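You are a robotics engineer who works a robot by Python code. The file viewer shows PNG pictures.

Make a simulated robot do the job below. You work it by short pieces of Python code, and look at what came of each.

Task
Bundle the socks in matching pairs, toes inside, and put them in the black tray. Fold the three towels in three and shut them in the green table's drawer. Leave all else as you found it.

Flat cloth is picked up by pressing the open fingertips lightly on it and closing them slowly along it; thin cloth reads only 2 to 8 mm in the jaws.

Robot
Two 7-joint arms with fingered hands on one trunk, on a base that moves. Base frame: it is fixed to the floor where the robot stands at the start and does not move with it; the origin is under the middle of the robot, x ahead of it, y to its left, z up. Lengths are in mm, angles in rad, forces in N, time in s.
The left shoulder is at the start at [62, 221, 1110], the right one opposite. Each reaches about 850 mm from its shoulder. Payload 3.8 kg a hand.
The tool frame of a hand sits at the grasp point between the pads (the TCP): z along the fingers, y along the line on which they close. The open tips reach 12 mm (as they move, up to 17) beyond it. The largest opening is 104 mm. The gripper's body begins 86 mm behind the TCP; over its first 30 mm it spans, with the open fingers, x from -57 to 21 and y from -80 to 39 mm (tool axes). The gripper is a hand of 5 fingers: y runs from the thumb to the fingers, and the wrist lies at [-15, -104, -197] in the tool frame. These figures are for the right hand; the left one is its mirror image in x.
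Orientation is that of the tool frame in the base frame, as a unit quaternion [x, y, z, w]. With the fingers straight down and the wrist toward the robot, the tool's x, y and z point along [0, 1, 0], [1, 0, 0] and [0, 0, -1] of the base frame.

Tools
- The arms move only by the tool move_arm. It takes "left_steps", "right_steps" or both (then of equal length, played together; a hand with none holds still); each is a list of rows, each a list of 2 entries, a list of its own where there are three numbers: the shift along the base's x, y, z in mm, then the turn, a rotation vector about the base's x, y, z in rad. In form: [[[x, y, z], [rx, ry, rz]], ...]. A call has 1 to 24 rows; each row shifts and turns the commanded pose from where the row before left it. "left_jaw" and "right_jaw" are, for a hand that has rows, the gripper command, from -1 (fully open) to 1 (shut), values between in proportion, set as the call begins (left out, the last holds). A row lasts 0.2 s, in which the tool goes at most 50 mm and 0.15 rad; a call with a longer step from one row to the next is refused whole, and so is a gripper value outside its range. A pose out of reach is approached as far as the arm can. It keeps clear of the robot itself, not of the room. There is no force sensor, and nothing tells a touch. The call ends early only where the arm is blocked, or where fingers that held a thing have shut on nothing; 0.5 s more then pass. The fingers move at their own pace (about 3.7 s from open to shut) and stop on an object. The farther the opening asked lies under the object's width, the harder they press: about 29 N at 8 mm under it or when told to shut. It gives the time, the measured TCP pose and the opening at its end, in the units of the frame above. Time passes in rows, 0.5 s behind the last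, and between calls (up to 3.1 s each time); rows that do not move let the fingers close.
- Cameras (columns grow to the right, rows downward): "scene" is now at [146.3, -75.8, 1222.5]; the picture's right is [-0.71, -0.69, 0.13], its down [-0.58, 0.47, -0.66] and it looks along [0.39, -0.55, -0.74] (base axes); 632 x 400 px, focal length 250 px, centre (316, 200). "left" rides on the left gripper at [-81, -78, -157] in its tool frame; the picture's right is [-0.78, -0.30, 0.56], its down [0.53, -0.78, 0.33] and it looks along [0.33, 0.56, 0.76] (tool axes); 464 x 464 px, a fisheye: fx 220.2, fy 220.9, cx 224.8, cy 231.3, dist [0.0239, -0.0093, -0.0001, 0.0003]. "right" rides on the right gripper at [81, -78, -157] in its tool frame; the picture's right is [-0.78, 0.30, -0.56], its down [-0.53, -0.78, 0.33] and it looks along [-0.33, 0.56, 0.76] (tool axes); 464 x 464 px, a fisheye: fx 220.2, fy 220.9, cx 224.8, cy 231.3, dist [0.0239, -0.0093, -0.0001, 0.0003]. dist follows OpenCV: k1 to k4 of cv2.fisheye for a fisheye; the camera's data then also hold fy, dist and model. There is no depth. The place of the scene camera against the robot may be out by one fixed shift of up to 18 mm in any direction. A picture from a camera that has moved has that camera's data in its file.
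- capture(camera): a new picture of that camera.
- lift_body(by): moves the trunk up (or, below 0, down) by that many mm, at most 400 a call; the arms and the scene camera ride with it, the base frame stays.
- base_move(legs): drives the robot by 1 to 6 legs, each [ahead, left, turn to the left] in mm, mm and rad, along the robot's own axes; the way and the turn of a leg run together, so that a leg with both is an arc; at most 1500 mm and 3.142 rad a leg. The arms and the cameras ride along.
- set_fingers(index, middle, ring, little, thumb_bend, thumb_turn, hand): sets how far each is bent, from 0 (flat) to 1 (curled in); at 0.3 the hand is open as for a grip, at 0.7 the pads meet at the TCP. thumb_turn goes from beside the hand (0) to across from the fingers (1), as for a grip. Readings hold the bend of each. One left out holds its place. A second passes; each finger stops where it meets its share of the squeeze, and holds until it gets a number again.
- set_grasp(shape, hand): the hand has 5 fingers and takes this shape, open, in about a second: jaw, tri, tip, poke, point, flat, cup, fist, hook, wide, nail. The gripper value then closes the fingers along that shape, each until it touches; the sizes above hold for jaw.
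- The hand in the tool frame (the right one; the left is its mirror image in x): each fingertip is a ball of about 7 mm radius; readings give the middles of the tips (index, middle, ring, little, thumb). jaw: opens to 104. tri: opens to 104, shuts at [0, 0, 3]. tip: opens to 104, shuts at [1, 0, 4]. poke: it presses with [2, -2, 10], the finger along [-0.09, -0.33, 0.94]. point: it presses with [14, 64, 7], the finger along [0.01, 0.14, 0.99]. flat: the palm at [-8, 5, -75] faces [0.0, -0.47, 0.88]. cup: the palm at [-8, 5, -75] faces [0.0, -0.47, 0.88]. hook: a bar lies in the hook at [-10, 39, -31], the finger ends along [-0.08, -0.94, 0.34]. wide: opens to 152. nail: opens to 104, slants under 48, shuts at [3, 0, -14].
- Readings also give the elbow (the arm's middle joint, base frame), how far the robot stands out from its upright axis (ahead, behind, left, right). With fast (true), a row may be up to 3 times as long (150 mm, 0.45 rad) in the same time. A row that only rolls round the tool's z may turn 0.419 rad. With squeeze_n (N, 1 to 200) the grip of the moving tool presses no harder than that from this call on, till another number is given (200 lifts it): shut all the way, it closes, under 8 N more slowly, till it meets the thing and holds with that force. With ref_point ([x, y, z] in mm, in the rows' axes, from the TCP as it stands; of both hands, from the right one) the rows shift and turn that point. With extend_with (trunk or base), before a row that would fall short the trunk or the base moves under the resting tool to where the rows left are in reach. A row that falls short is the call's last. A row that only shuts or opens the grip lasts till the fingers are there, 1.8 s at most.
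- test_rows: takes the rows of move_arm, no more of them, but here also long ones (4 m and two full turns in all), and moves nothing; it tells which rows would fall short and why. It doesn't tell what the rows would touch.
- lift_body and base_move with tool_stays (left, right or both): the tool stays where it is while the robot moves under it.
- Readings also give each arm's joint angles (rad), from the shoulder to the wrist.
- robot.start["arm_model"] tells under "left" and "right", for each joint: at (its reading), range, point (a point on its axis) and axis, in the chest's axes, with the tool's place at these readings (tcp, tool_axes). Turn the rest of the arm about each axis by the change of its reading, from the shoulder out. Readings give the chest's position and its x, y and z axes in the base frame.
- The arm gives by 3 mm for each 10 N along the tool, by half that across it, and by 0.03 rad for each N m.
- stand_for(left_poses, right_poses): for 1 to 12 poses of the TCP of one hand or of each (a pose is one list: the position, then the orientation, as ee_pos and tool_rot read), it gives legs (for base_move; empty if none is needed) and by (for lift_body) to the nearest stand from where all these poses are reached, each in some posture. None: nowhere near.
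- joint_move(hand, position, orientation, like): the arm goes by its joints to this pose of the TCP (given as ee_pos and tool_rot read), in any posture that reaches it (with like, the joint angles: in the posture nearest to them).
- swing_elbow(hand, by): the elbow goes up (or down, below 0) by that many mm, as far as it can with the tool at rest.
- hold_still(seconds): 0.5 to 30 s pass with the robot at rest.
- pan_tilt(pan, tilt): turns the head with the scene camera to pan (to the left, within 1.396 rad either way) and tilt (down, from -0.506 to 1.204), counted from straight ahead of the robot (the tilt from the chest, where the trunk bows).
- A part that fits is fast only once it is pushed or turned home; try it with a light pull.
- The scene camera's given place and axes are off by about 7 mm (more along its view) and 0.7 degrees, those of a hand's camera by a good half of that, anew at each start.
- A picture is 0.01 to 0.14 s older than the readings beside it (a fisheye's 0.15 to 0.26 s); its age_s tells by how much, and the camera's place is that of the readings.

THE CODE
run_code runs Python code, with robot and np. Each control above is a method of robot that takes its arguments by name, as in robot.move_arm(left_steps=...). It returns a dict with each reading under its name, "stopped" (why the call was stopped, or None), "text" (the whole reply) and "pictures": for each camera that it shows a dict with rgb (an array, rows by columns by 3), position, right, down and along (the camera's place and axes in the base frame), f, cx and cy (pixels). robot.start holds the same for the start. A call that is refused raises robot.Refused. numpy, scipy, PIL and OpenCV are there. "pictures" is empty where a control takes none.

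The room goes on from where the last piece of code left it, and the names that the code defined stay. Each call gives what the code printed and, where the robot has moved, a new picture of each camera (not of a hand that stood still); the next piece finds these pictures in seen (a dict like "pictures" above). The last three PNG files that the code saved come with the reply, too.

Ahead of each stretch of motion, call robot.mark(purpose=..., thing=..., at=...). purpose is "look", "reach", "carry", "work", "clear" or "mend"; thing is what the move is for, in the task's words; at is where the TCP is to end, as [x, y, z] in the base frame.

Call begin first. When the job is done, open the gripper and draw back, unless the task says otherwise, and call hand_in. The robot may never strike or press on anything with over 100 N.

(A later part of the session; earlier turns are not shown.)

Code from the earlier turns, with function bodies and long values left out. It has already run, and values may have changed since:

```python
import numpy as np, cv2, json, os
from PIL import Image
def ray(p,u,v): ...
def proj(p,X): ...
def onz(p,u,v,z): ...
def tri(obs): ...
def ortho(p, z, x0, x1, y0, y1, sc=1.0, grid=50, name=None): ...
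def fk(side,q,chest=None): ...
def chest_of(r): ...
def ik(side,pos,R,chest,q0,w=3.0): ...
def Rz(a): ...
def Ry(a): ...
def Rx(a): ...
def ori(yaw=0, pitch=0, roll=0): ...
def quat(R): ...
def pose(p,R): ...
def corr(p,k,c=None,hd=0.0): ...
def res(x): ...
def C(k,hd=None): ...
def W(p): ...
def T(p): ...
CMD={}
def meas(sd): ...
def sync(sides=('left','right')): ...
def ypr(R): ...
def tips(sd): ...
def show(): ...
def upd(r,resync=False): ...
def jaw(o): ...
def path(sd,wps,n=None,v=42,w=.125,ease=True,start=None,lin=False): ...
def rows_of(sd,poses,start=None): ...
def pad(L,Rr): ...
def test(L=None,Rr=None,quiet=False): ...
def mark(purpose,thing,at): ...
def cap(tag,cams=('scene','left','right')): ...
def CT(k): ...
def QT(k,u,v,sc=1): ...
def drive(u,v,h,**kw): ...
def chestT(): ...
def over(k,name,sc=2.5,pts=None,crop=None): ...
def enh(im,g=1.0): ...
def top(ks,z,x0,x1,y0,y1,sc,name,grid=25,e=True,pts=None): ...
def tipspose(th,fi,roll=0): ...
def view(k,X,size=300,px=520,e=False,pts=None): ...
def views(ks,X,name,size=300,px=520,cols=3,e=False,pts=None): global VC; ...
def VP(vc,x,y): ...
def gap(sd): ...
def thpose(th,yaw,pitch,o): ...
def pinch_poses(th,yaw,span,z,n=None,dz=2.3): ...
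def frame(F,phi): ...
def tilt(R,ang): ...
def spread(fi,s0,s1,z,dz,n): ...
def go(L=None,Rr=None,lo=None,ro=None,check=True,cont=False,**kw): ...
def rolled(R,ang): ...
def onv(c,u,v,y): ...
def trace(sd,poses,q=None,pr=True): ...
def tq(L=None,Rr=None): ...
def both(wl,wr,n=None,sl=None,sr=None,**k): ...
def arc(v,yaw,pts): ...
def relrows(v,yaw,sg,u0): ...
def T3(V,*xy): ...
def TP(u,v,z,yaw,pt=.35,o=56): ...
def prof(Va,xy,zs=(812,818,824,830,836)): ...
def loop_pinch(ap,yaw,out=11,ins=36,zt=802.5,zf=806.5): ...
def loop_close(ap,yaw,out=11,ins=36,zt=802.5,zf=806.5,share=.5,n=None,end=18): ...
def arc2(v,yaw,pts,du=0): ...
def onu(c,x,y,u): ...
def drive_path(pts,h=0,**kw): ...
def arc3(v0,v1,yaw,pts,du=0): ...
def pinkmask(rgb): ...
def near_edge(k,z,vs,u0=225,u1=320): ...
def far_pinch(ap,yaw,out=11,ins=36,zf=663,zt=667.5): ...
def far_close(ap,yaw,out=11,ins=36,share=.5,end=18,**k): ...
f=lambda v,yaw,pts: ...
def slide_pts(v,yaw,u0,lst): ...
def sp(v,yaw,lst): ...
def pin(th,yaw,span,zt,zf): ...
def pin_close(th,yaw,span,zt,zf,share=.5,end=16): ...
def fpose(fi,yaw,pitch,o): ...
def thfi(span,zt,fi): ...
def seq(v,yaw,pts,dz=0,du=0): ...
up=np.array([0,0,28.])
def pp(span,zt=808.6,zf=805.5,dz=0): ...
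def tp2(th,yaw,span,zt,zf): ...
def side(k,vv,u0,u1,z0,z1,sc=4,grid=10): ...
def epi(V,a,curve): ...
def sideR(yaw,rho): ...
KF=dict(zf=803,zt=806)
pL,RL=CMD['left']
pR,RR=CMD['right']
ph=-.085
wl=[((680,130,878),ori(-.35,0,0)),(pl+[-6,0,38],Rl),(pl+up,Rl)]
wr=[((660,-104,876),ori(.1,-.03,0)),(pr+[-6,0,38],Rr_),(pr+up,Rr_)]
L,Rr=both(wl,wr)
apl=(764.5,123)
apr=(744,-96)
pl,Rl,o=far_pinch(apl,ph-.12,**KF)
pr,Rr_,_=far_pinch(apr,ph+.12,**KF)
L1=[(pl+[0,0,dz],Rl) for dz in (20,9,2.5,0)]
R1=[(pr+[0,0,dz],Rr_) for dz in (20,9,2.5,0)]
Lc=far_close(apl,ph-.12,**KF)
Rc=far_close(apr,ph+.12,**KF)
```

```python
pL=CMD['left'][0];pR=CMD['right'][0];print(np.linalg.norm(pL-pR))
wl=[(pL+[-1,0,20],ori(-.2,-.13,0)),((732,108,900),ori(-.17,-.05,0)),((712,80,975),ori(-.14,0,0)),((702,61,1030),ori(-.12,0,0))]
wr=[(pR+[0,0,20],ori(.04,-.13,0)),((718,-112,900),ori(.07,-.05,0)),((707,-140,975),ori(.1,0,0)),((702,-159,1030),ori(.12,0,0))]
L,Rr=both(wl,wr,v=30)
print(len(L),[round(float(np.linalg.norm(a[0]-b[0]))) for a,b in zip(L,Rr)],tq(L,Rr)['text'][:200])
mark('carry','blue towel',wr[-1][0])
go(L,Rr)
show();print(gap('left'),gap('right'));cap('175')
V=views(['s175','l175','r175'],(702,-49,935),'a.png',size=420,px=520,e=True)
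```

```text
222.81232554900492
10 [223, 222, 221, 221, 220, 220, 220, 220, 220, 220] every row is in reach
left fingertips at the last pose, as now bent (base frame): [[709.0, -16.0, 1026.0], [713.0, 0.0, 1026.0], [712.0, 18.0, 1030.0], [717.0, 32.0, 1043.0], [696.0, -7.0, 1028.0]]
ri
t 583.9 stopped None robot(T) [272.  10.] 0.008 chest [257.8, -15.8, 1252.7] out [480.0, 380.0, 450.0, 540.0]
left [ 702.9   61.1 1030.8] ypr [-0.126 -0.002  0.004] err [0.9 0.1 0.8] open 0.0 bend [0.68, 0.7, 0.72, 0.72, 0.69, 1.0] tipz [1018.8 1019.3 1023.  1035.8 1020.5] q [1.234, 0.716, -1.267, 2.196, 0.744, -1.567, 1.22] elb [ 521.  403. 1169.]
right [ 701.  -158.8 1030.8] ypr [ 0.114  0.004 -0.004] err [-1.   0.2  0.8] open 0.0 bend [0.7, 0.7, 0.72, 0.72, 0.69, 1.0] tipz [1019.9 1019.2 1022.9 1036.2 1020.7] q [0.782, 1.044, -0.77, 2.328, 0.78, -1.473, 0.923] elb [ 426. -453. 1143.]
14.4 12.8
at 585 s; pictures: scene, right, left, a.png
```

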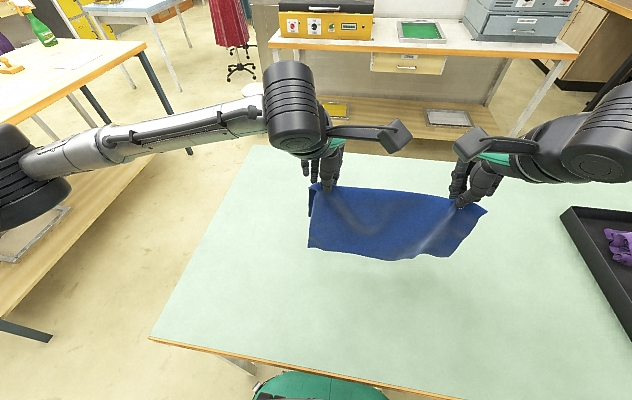

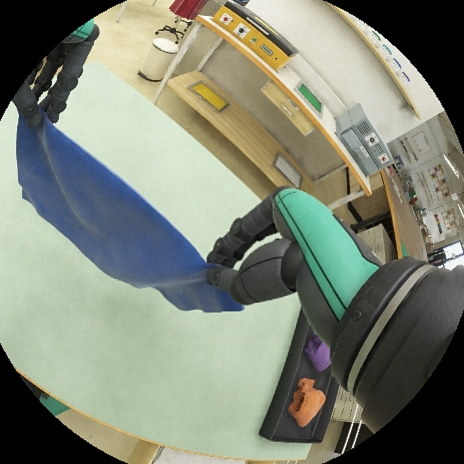

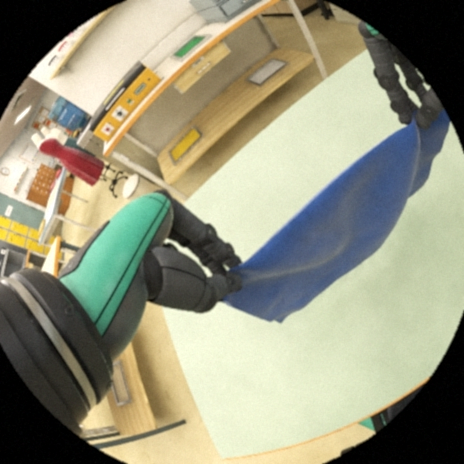

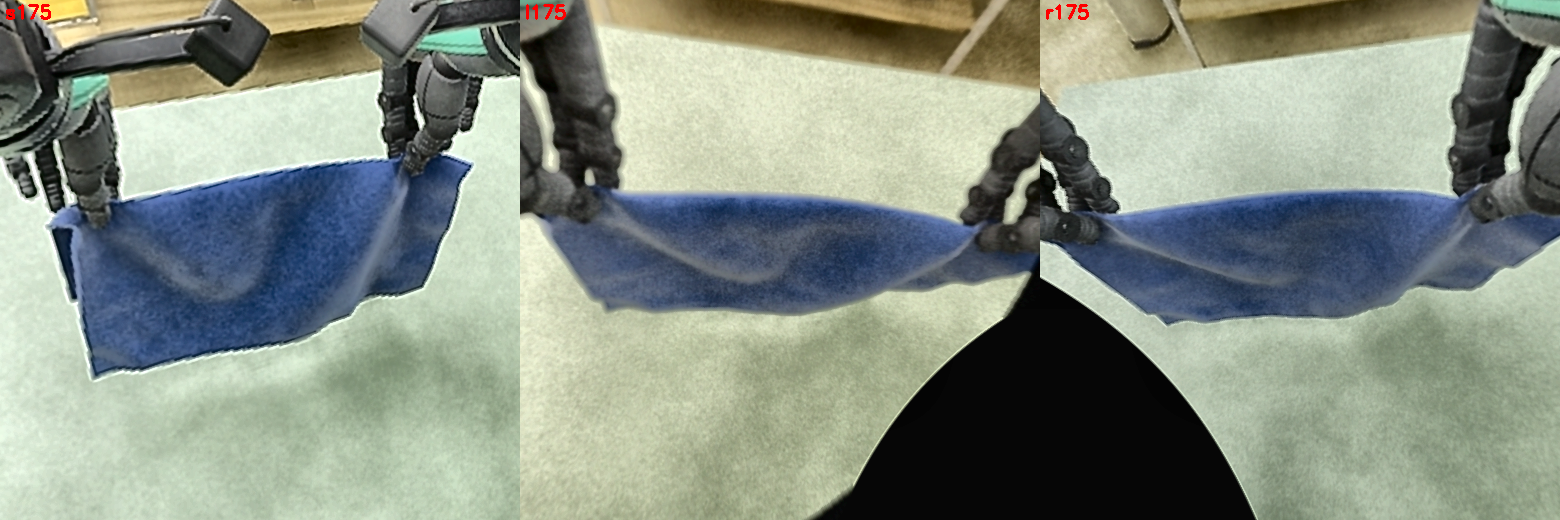

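```python
mark('carry','blue towel',(378,-639,1030))
drive_path([(-52,-110),(-52,-468)])
upd(robot.pan_tilt(pan=-.1,tilt=1.05),True)
sync();show();print(gap('left'),gap('right'))
```

```text
t 592.1 stopped None robot(T) [ -52. -467.] -0.008 chest [-114.7, -458.4, 1252.7] out [480.0, 370.0, 450.0, 540.0]
left [ 377.3 -421.9 1030.9] ypr [-0.131  0.002  0.003] err [0. 0. 0.] open 0.0 bend [0.68, 0.7, 0.72, 0.72, 0.69, 1.0] tipz [1018.9 1019.8 1023.1 1035.8 1020.6] q [1.232, 0.716, -1.269, 2.196, 0.738, -1.571, 1.229] elb [ 200.  -79. 1169.]
right [ 372.3 -642.1 1030.3] ypr [ 0.108 -0.     0.   ] err [0. 0. 0.] open 0.0 bend [0.7, 0.7, 0.72, 0.72, 0.69, 1.0] tipz [1019.4 1018.7 1022.3 1035.5 1020.2] q [0.78, 1.044, -0.768, 2.323, 0.791, -1.464, 0.913] elb [  92. -932. 1143.]
15.0 12.8
at 592 s; pictures: scene, right, left
```

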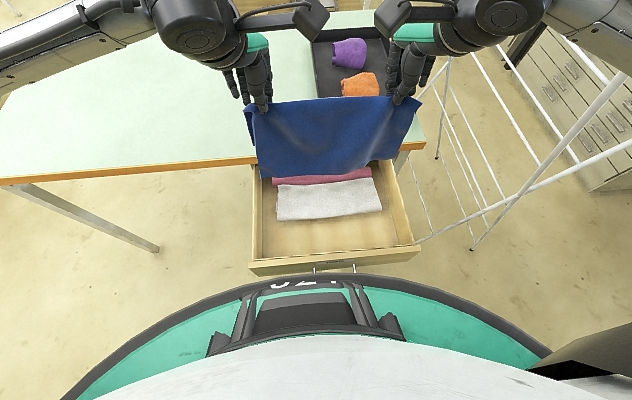

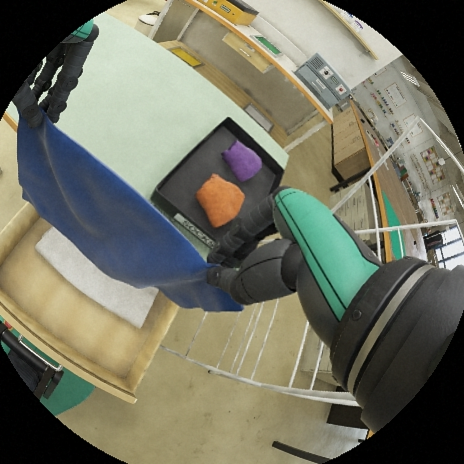

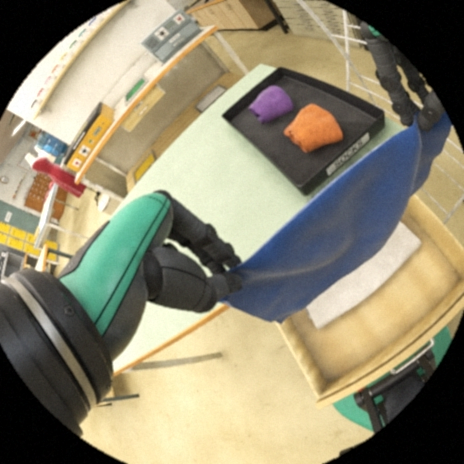

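```python
cap('176')
c=(CMD['left'][0]+CMD['right'][0])/2
V=views(['s176','l176','r176'],c-[0,0,100],'a.png',size=420,px=520,e=True)
Va=views(['s176','l176','r176'],c+[0,150,-185],'b.png',size=160,px=520,e=True)
Vb=views(['s176','l176','r176'],c+[0,-150,-185],'c.png',size=160,px=520,e=True)
```

```text
at 593 s; pictures: a.png, b.png, c.png
```

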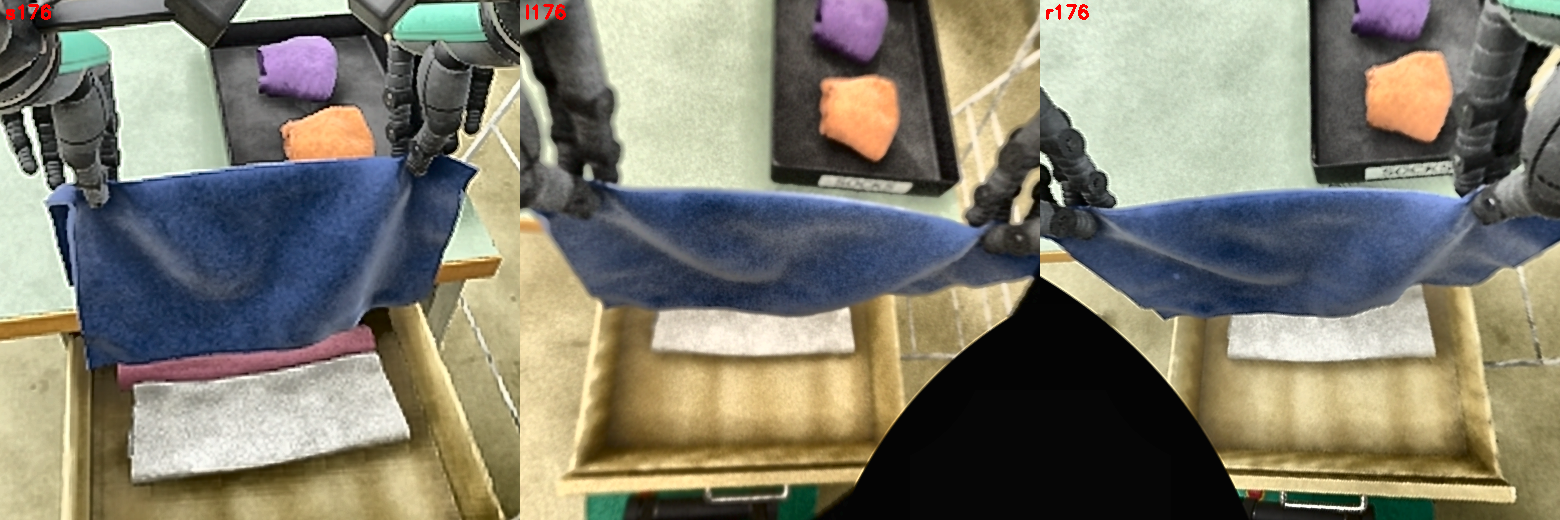

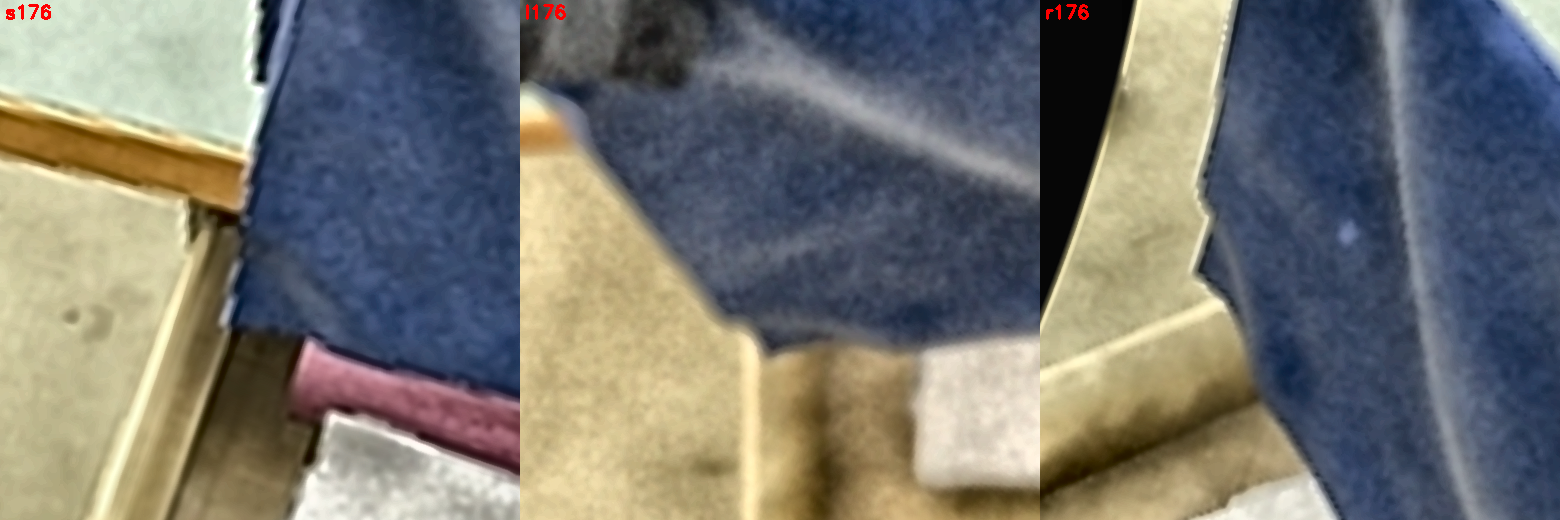

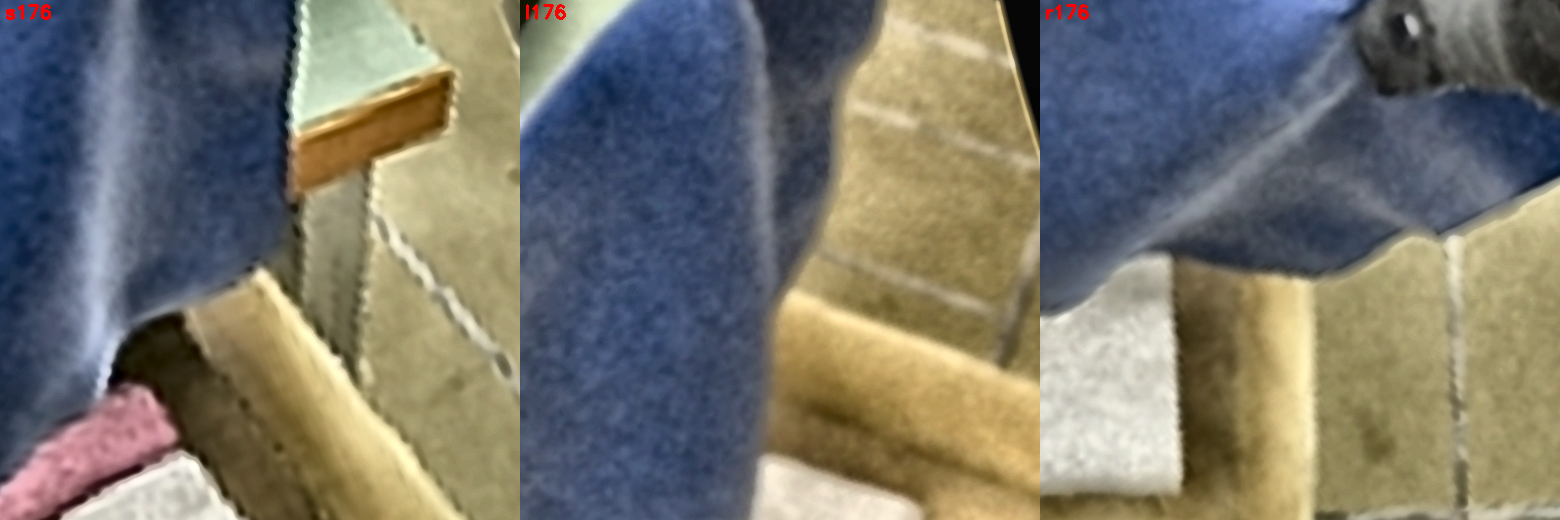

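```python
print(T3(Va,(232,325),(765,355),(1198,272)),T3(Vb,(281,245),(1325,277)))
low_r=[(1168,320),(1220,314),(1280,316),(1340,317),(1390,305),(1405,290),(1420,284),(1470,288),(1485,280)]
low_l=[(607,308),(640,307),(700,309),(760,312),(820,310),(860,298),(890,292),(925,292)]
for a in [(88,366),(150,362),(220,356),(290,344),(350,328),(368,310),(400,305),(430,298)]:
    print(epi(V,a,low_r),epi(V,a,low_l))
print('flap corner',epi(V,(74,283),[(560,240),(600,298)]))
top(['s176','l176','r176'],668,170,440,-730,-330,1.3,'a.png',grid=20)
```

```text
(array([ 342.4, -381.8,  858.6]), [1.9, 1.0, 1.5]) (array([ 366.4, -684.9,  859.6]), [0.5, 0.5])
(array([ 341.9, -382.7,  858.8]), 1.5) (array([ 343.9, -382.3,  857. ]), 1.1)
(array([ 348.6, -431.5,  843.2]), 0.1) (array([ 346.9, -431.9,  845.9]), 0.2)
(array([ 345.2, -491.8,  843. ]), 0.3) (array([ 346.8, -491.6,  840.2]), 0.5)
(array([ 341.2, -553.7,  852.1]), 0.4) (array([ 347.1, -554.4,  843. ]), 0.5)
(array([ 354.1, -611.2,  844.7]), 0.1) (array([ 356.5, -612.5,  841.2]), 0.3)
(array([ 369.4, -632. ,  846.9]), 0.0) (array([ 359.7, -627.4,  861. ]), 0.0)
(array([ 369.1, -661.8,  848.4]), 0.3) (array([ 368.6, -661.9,  849.1]), 0.1)
(array([ 367.2, -688.6,  855.7]), 0.1) (array([ 370.3, -690.7,  851.2]), 0.1)
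flap corner (array([ 359.8, -388.8,  947.9]), 0.0)
at 593 s; pictures: a.png
```

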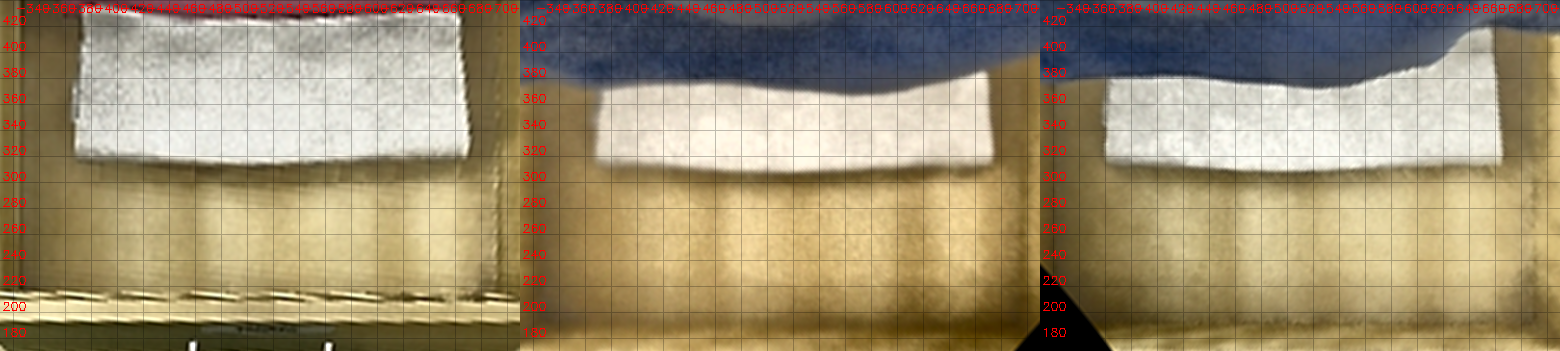

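```python
vl,vr=-417,-640
pl_=[(352,950),(336,872),(326,846),(284,836),(244,807),(214,776)]
pr_=[(342,950),(326,872),(316,846),(279,836),(242,807),(214,776)]
wl=[((u,vl,z),ori(-.12,-.04*(i>3),0)) for i,(u,z) in enumerate(pl_)];wr=[((u,vr,z),ori(.12,-.04*(i>3),0)) for i,(u,z) in enumerate(pr_)]
L,Rr=both(wl[:2],wr[:2],v=32)
L2,R2=both(wl[2:],wr[2:],v=19,sl=L[-1],sr=Rr[-1])
print(len(L),len(L2),tq(L+L2,Rr+R2)['text'][:300])
mark('work','blue towel',wr[-1][0])
go(L+L2,Rr+R2)
show();print(gap('left'),gap('right'));cap('177')
top(['l177','r177'],664,160,400,-720,-340,2,'a.png',grid=20)
V=views(['s177','l177','r177'],(260,-529,700),'b.png',size=420,px=520,e=True)
```

```text
7 11 every row is in reach
left fingertips at the last pose, as now bent (base frame): [[174.0, -444.0, 771.0], [178.0, -427.0, 772.0], [177.0, -410.0, 775.0], [183.0, -396.0, 788.0], [161.0, -435.0, 773.0]]
right fingertips at the last pose, as now bent (base frame): [[154.0, -651.0, 772.0], [153.0, -66
t 596.8 stopped None robot(T) [ -52. -467.] -0.008 chest [-114.9, -458.2, 1252.4] out [320.0, 370.0, 460.0, 540.0]
left [ 213.2 -417.   776.2] ypr [-0.12  -0.041 -0.003] err [-0.8  0.   0.2] open 0.0 bend [0.68, 0.71, 0.72, 0.72, 0.69, 1.0] tipz [764.  764.6 768.2 780.8 766.3] q [0.71, 0.744, -1.733, 2.178, -0.058, -1.37, 1.609] elb [ 116.  -72. 1063.]
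right [ 214.  -639.8  775.9] ypr [ 0.117 -0.041  0.002] err [ 0.   0.2 -0.1] open 0.0 bend [0.7, 0.7, 0.72, 0.72, 0.69, 1.0] tipz [764.8 764.1 767.9 780.9 766.1] q [0.106, 1.124, -1.098, 2.285, -0.108, -1.028, 1.318] elb [ -11. -941. 1102.]
14.1 12.8
at 597 s; pictures: scene, right, left, a.png, b.png
```

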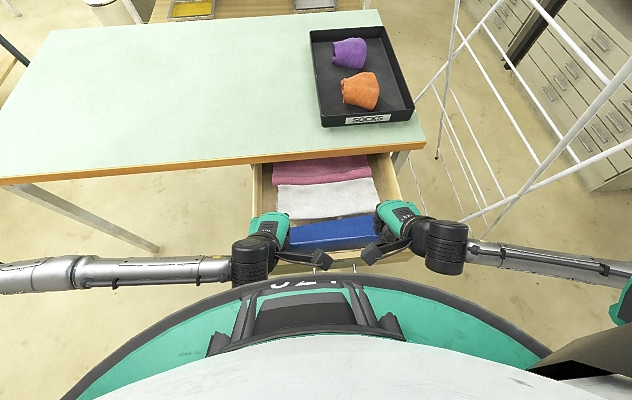

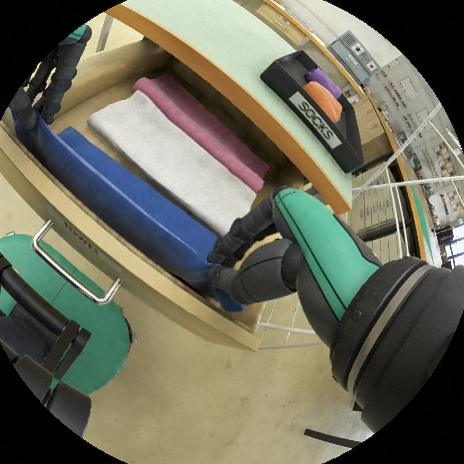

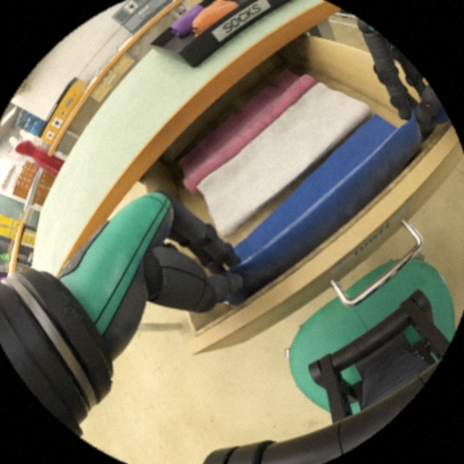

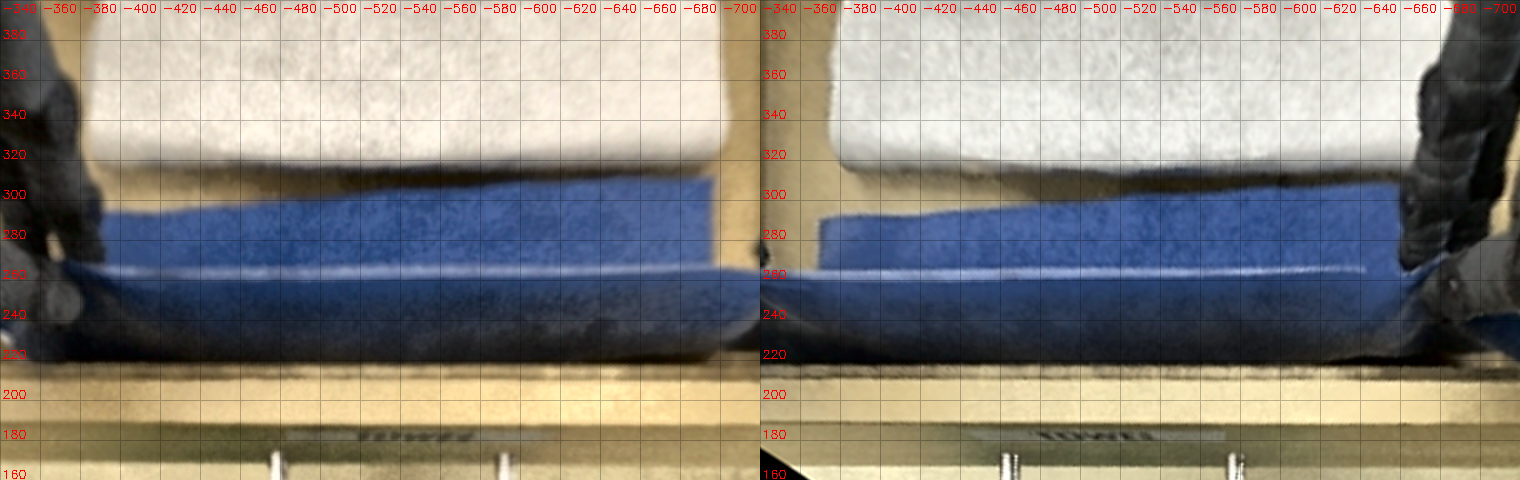

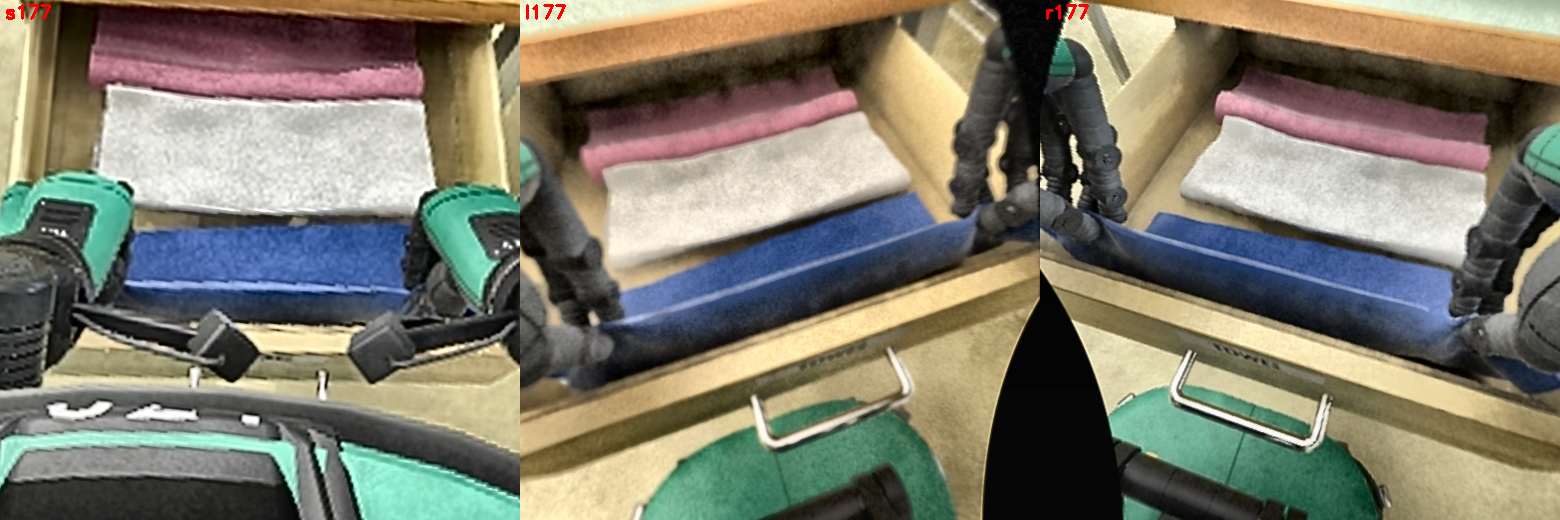

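```python
wl=arc2(vl,-.12,[(214,766,-.06),(226,757,-.1),(255,742,-.18),(276,717,-.24),(287,692,-.27)])
wr=arc2(vr,.12,[(219,767,-.06),(237,757,-.1),(268,742,-.18),(289,717,-.24),(300,692,-.27)])
L,Rr=both(wl,wr,v=18)
print(len(L),tq(L,Rr)['text'][:60])
mark('work','blue towel',wr[-1][0])
go(L,Rr)
show();print(gap('left'),gap('right'));cap('178')
top(['l178','r178'],674,170,400,-720,-340,2,'a.png',grid=20)
V=views(['s178','l178','r178'],(260,-529,680),'b.png',size=420,px=520,e=True)
```

```text
9 every row is in reach
left fingertips at the last pose, as n
t 599.5 stopped None robot(T) [ -52. -467.] -0.008 chest [-114.4, -458.2, 1252.2] out [420.0, 370.0, 420.0, 490.0]
left [ 287.3 -416.6  692.1] ypr [-0.12  -0.273  0.003] err [0.3 0.4 0.1] open 0.0 bend [0.69, 0.71, 0.72, 0.72, 0.69, 1.0] tipz [679.  680.  684.3 696.1 684.6] q [0.778, 0.571, -1.642, 1.682, 0.36, -1.077, 1.367] elb [ 147. -115. 1054.]
right [ 300.2 -640.2  692.2] ypr [ 0.118 -0.272 -0.   ] err [ 0.2 -0.2  0.2] open 0.0 bend [0.7, 0.7, 0.72, 0.72, 0.69, 1.0] tipz [680.2 679.7 684.3 696.5 684.8] q [0.391, 0.812, -1.126, 1.745, 0.374, -0.963, 0.93] elb [  53. -883. 1047.]
14.1 14.3
at 599 s; pictures: scene, right, left, a.png, b.png
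```

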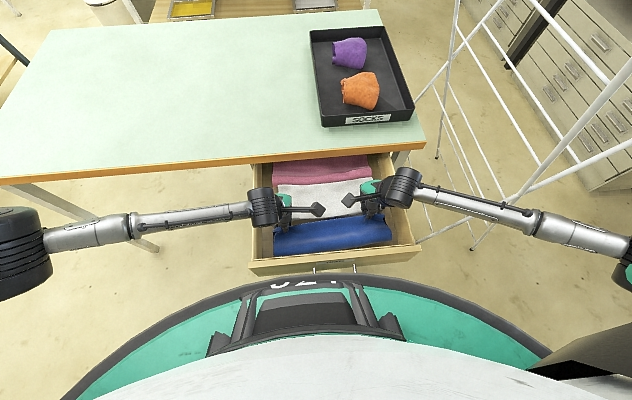

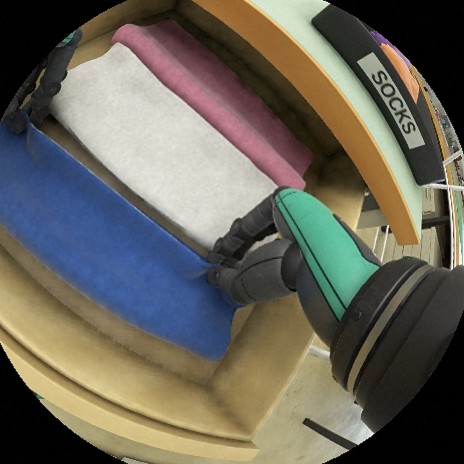

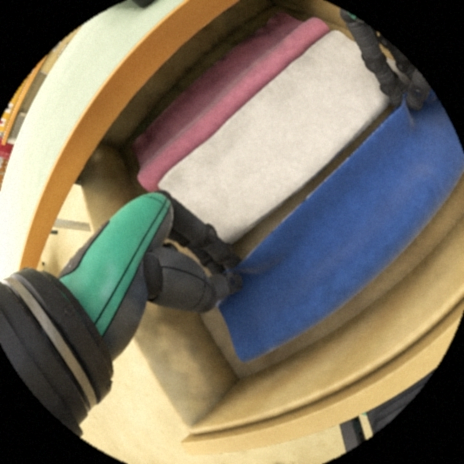

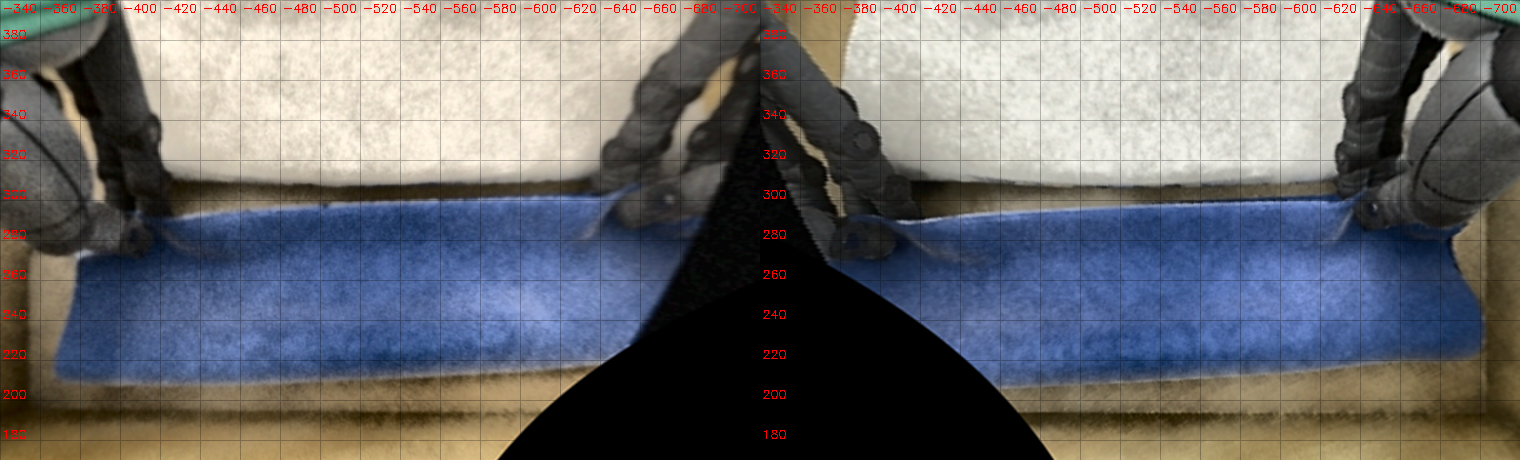

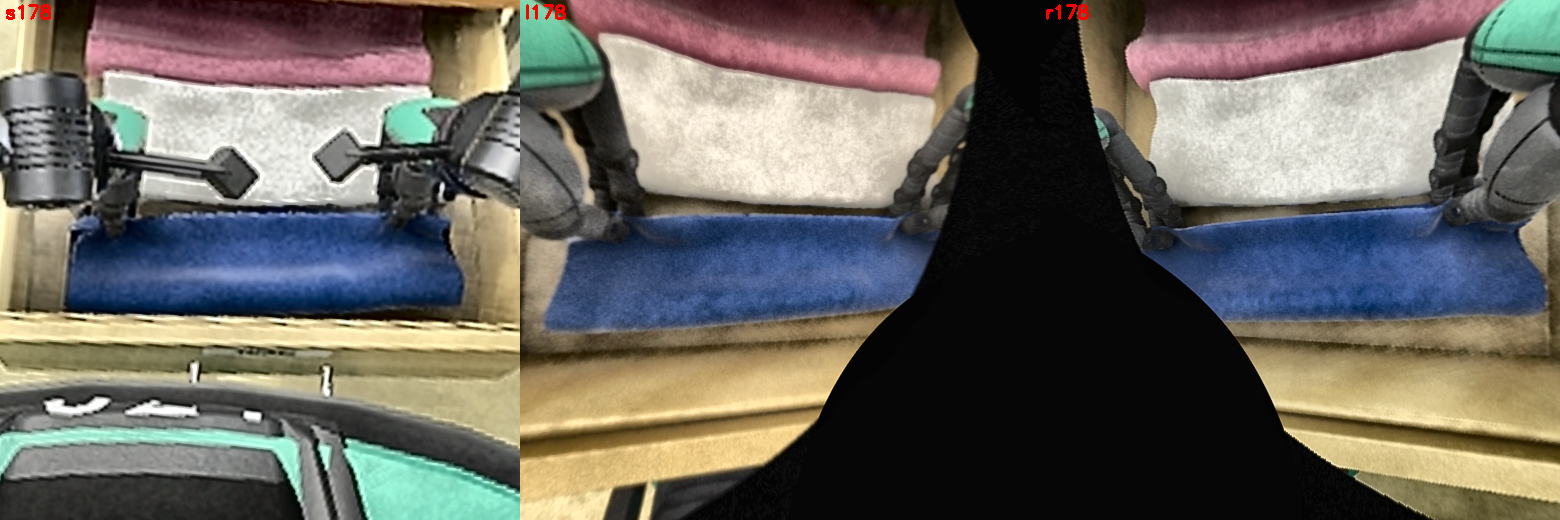

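```python
def rel2(v,yaw,u): return [(np.array((u+du,v,z),float),ori(yaw,t,0)) for du,z,t in [(1,693,-.27),(3,694,-.25),(6,696,-.22),(9,700,-.18),(11,708,-.12),(12,722,-.06),(12,740,0),(12,752,0)]]
L=rel2(vl,-.12,287);Rr=rel2(vr,.12,300)
mark('clear','blue towel',Rr[-1][0])
go(L,Rr,lo=24,ro=24)
show();cap('179')
top(['l179','r179'],676,170,400,-720,-340,2,'a.png',grid=20)
V=views(['s179','l179','r179'],(260,-529,680),'b.png',size=420,px=520,e=True)
Image.fromarray(np.hstack([side('l179',-694,180,380,645,730),side('r179',-372,180,380,645,730)])).save('c.png')
```

```text
t 601.5 stopped None robot(T) [ -52. -467.] -0.008 chest [-114.7, -458.2, 1253.0] out [420.0, 370.0, 450.0, 520.0]
left [ 298.9 -416.5  751.7] ypr [-0.119  0.    -0.003] err [-0.1  0.5 -0.3] open 25.2 bend [0.61, 0.61, 0.61, 0.61, 0.6, 1.0] tipz [740.5 740.9 745.  756.2 741.6] q [0.763, 0.682, -1.653, 1.934, 0.017, -1.18, 1.543] elb [ 133.  -87. 1065.]
right [ 312.2 -640.2  752.1] ypr [ 0.116 -0.     0.   ] err [ 0.2 -0.2  0.1] open 25.7 bend [0.61, 0.61, 0.61, 0.61, 0.6, 1.0] tipz [742.1 741.5 745.  758.2 742.5] q [0.286, 0.953, -1.072, 1.997, 0.044, -0.915, 1.162] elb [  26. -912. 1070.]
at 602 s; pictures: scene, right, left, a.png, b.png, c.png
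```

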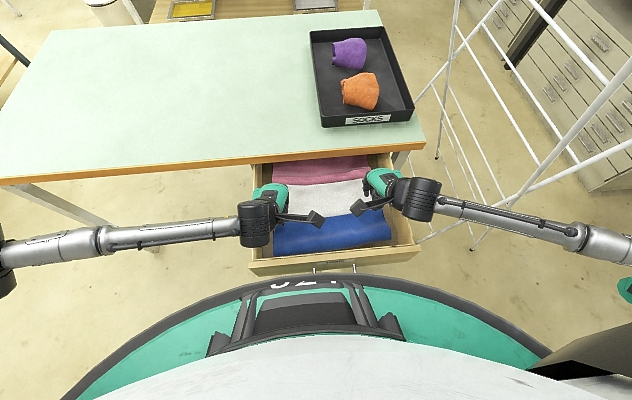

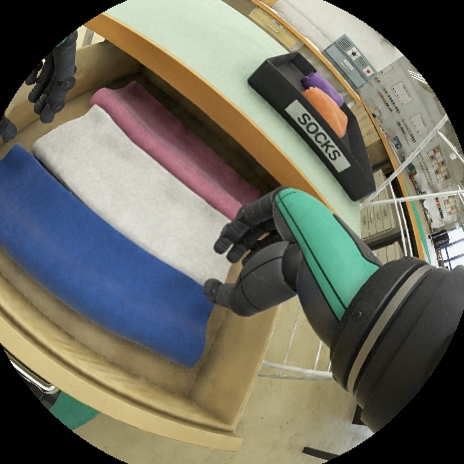

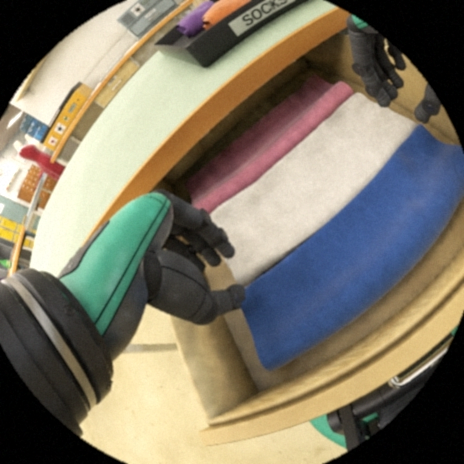

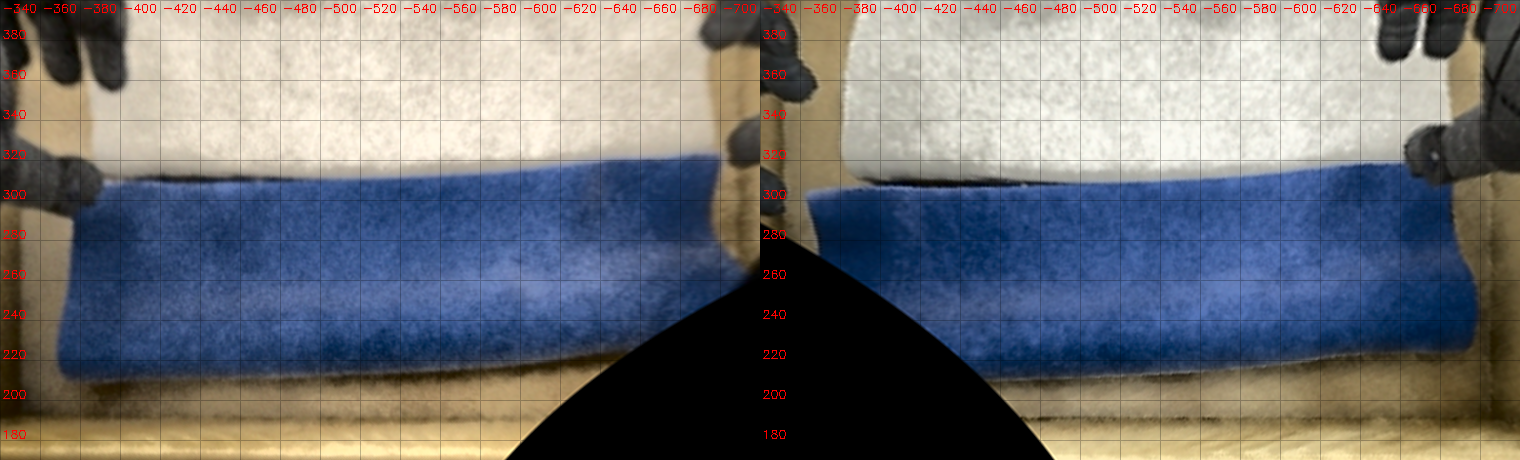

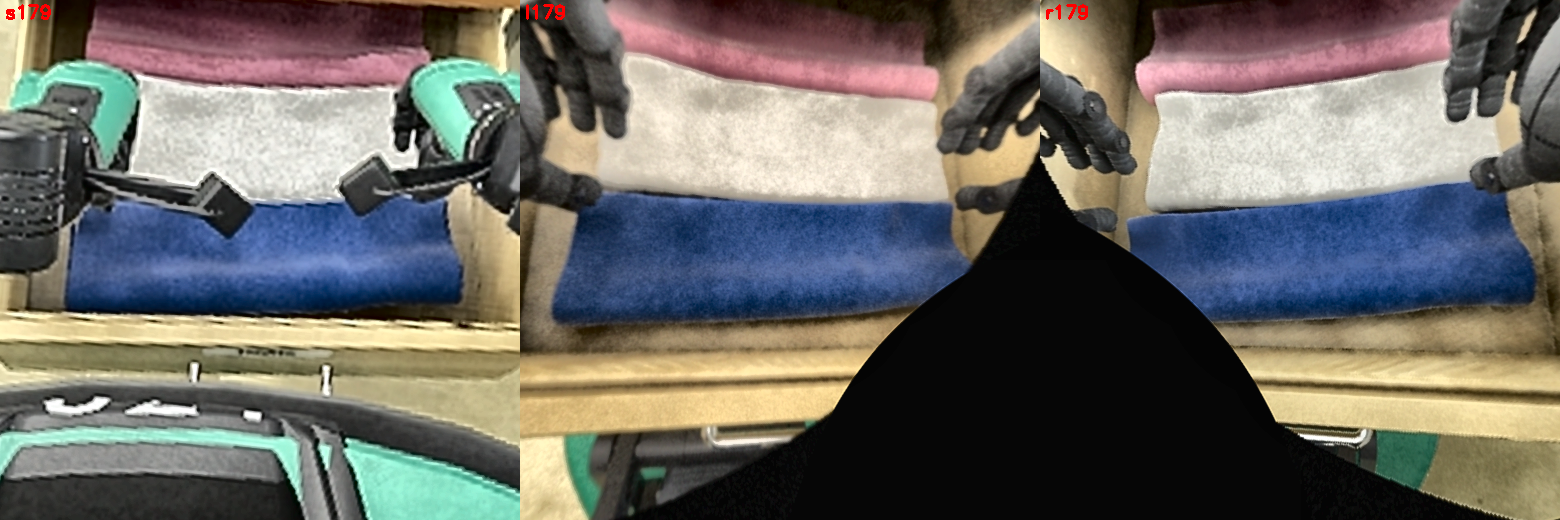

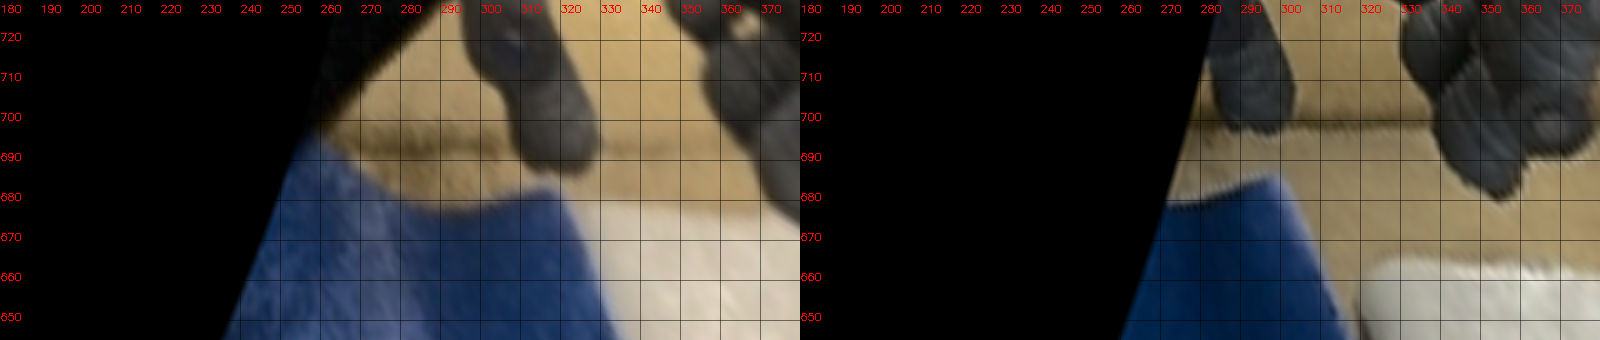

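```python
Vb=views(['s179','l179','r179'],(262,-690,682),'a.png',size=150,px=520,e=True)
Va=views(['s179','l179','r179'],(255,-375,682),'b.png',size=150,px=520,e=True)
Image.fromarray(np.hstack([side('l178',-694,180,380,645,730),side('r178',-372,180,380,645,730)])).save('c.png')
```

```text
at 602 s; pictures: a.png, b.png, c.png
```

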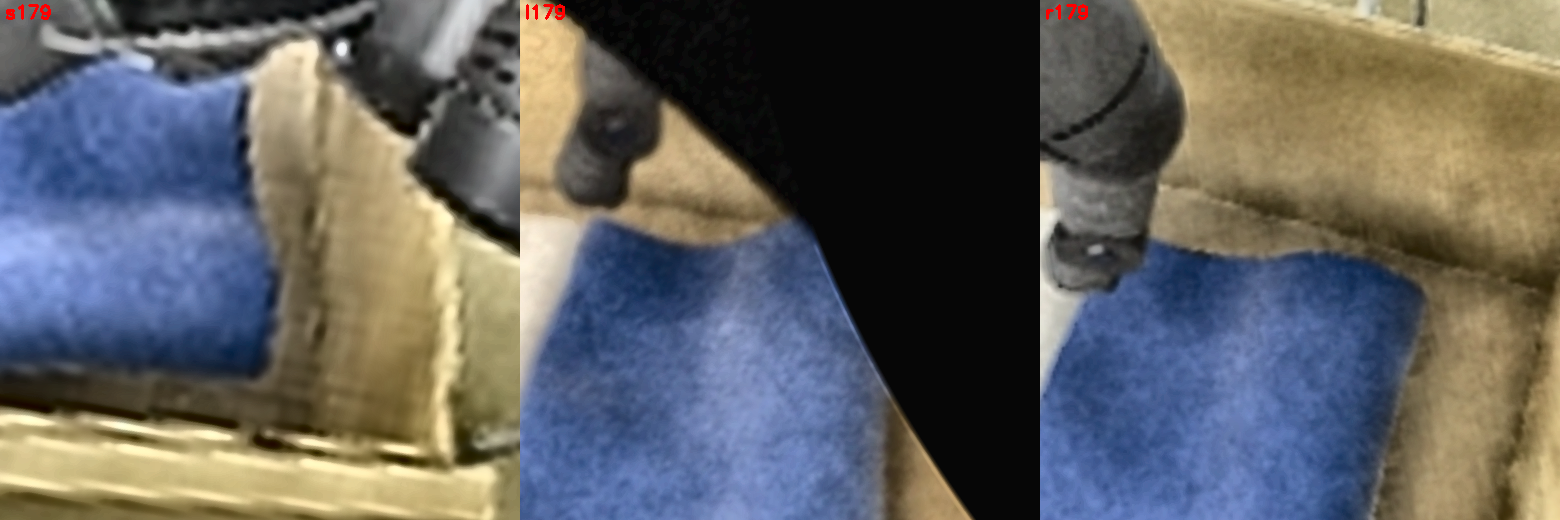

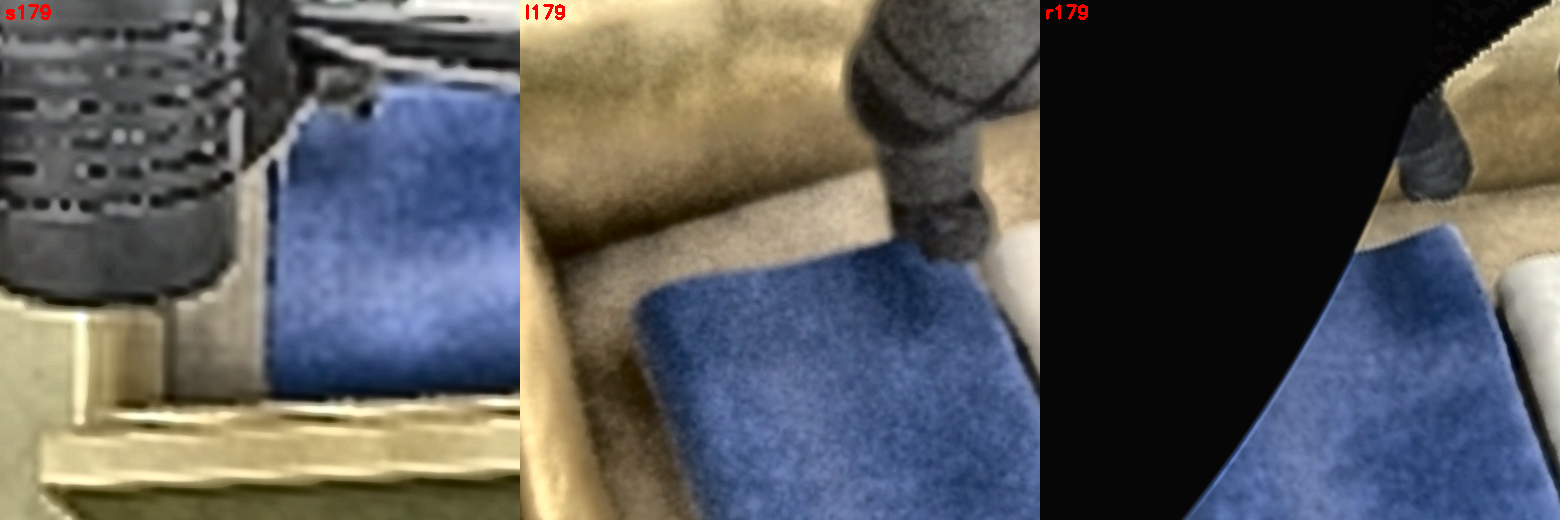

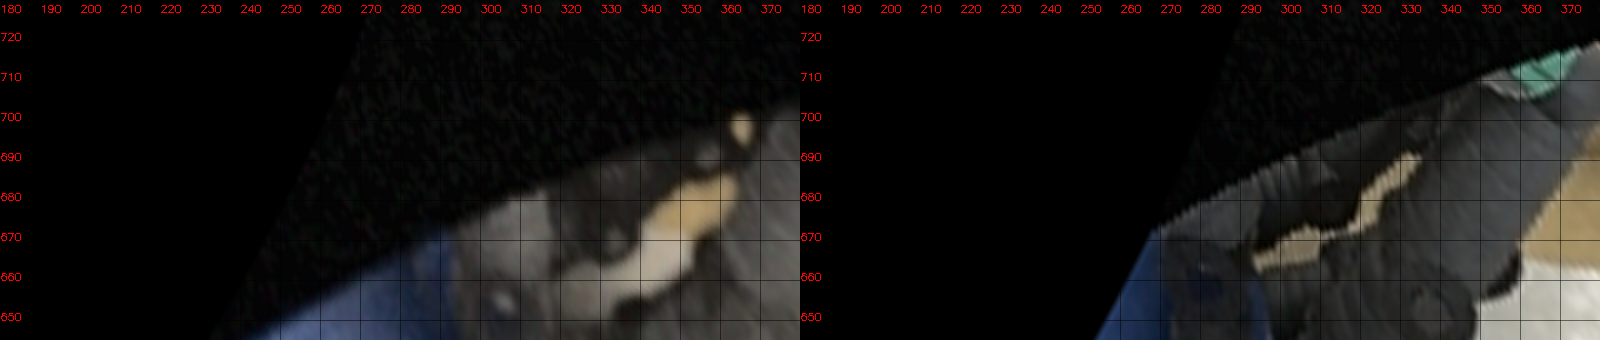

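```python
pr_c=[(1148,237),(1200,251),(1260,256),(1310,251),(1350,254),(1390,268),(1415,281),(1424,295)]
pl_c=[(595,218),(640,232),(700,246),(740,240),(770,226),(797,216)]
ps_c=[(248,80),(247,140),(253,200),(268,250),(277,290),(274,340),(262,378)]
for a in pl_c: print('lr',epi(Vb,a,pr_c))
for a in pr_c: print('rs',epi(Vb,a,ps_c))
pl2=[(900,240),(840,252),(780,266),(720,273),(670,282),(645,295),(636,312)]
ps2=[(288,150),(280,200),(277,250),(274,300),(272,350),(272,395)]
for a in pl2: print('ls',epi(Va,a,ps2))
```

```text
lr (array([ 302.1, -669.9,  708.2]), 5.1)
lr (array([ 297. , -673.7,  701.7]), 0.1)
lr (array([ 281.8, -678.5,  694.8]), 0.1)
lr (array([ 270.2, -677.9,  700.3]), 0.0)
lr (array([ 261.4, -676.3,  709.2]), 0.0)
lr (array([ 254.4, -676.2,  714.6]), 0.1)
rs (array([ 312.7, -691.7,  665.2]), 0.1)
rs (array([ 296.4, -693.9,  661.5]), 0.0)
rs (array([ 277.3, -697. ,  663.6]), 0.0)
rs (array([ 260.1, -693.9,  681.5]), 0.0)
rs (array([ 248. , -693.1,  687.8]), 0.0)
rs (array([ 236.1, -692.3,  687.6]), 0.0)
rs (array([ 228.4, -689.3,  690.1]), 0.1)
rs (array([ 225.3, -689.1,  685.1]), 0.7)
ls (array([ 286.9, -384.2,  688.6]), 1.1)
ls (array([ 270.4, -382.2,  689.7]), 0.0)
ls (array([ 252.9, -381.4,  691. ]), 0.0)
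ls (array([ 235.9, -381.7,  698.7]), 0.1)
ls (array([ 222.6, -381.8,  702.3]), 0.0)
ls (array([ 215.5, -381.1,  698.3]), 0.1)
ls (array([ 212.2, -380. ,  688.7]), 0.6)
at 602 s; pictures: none, as the robot has not moved
```

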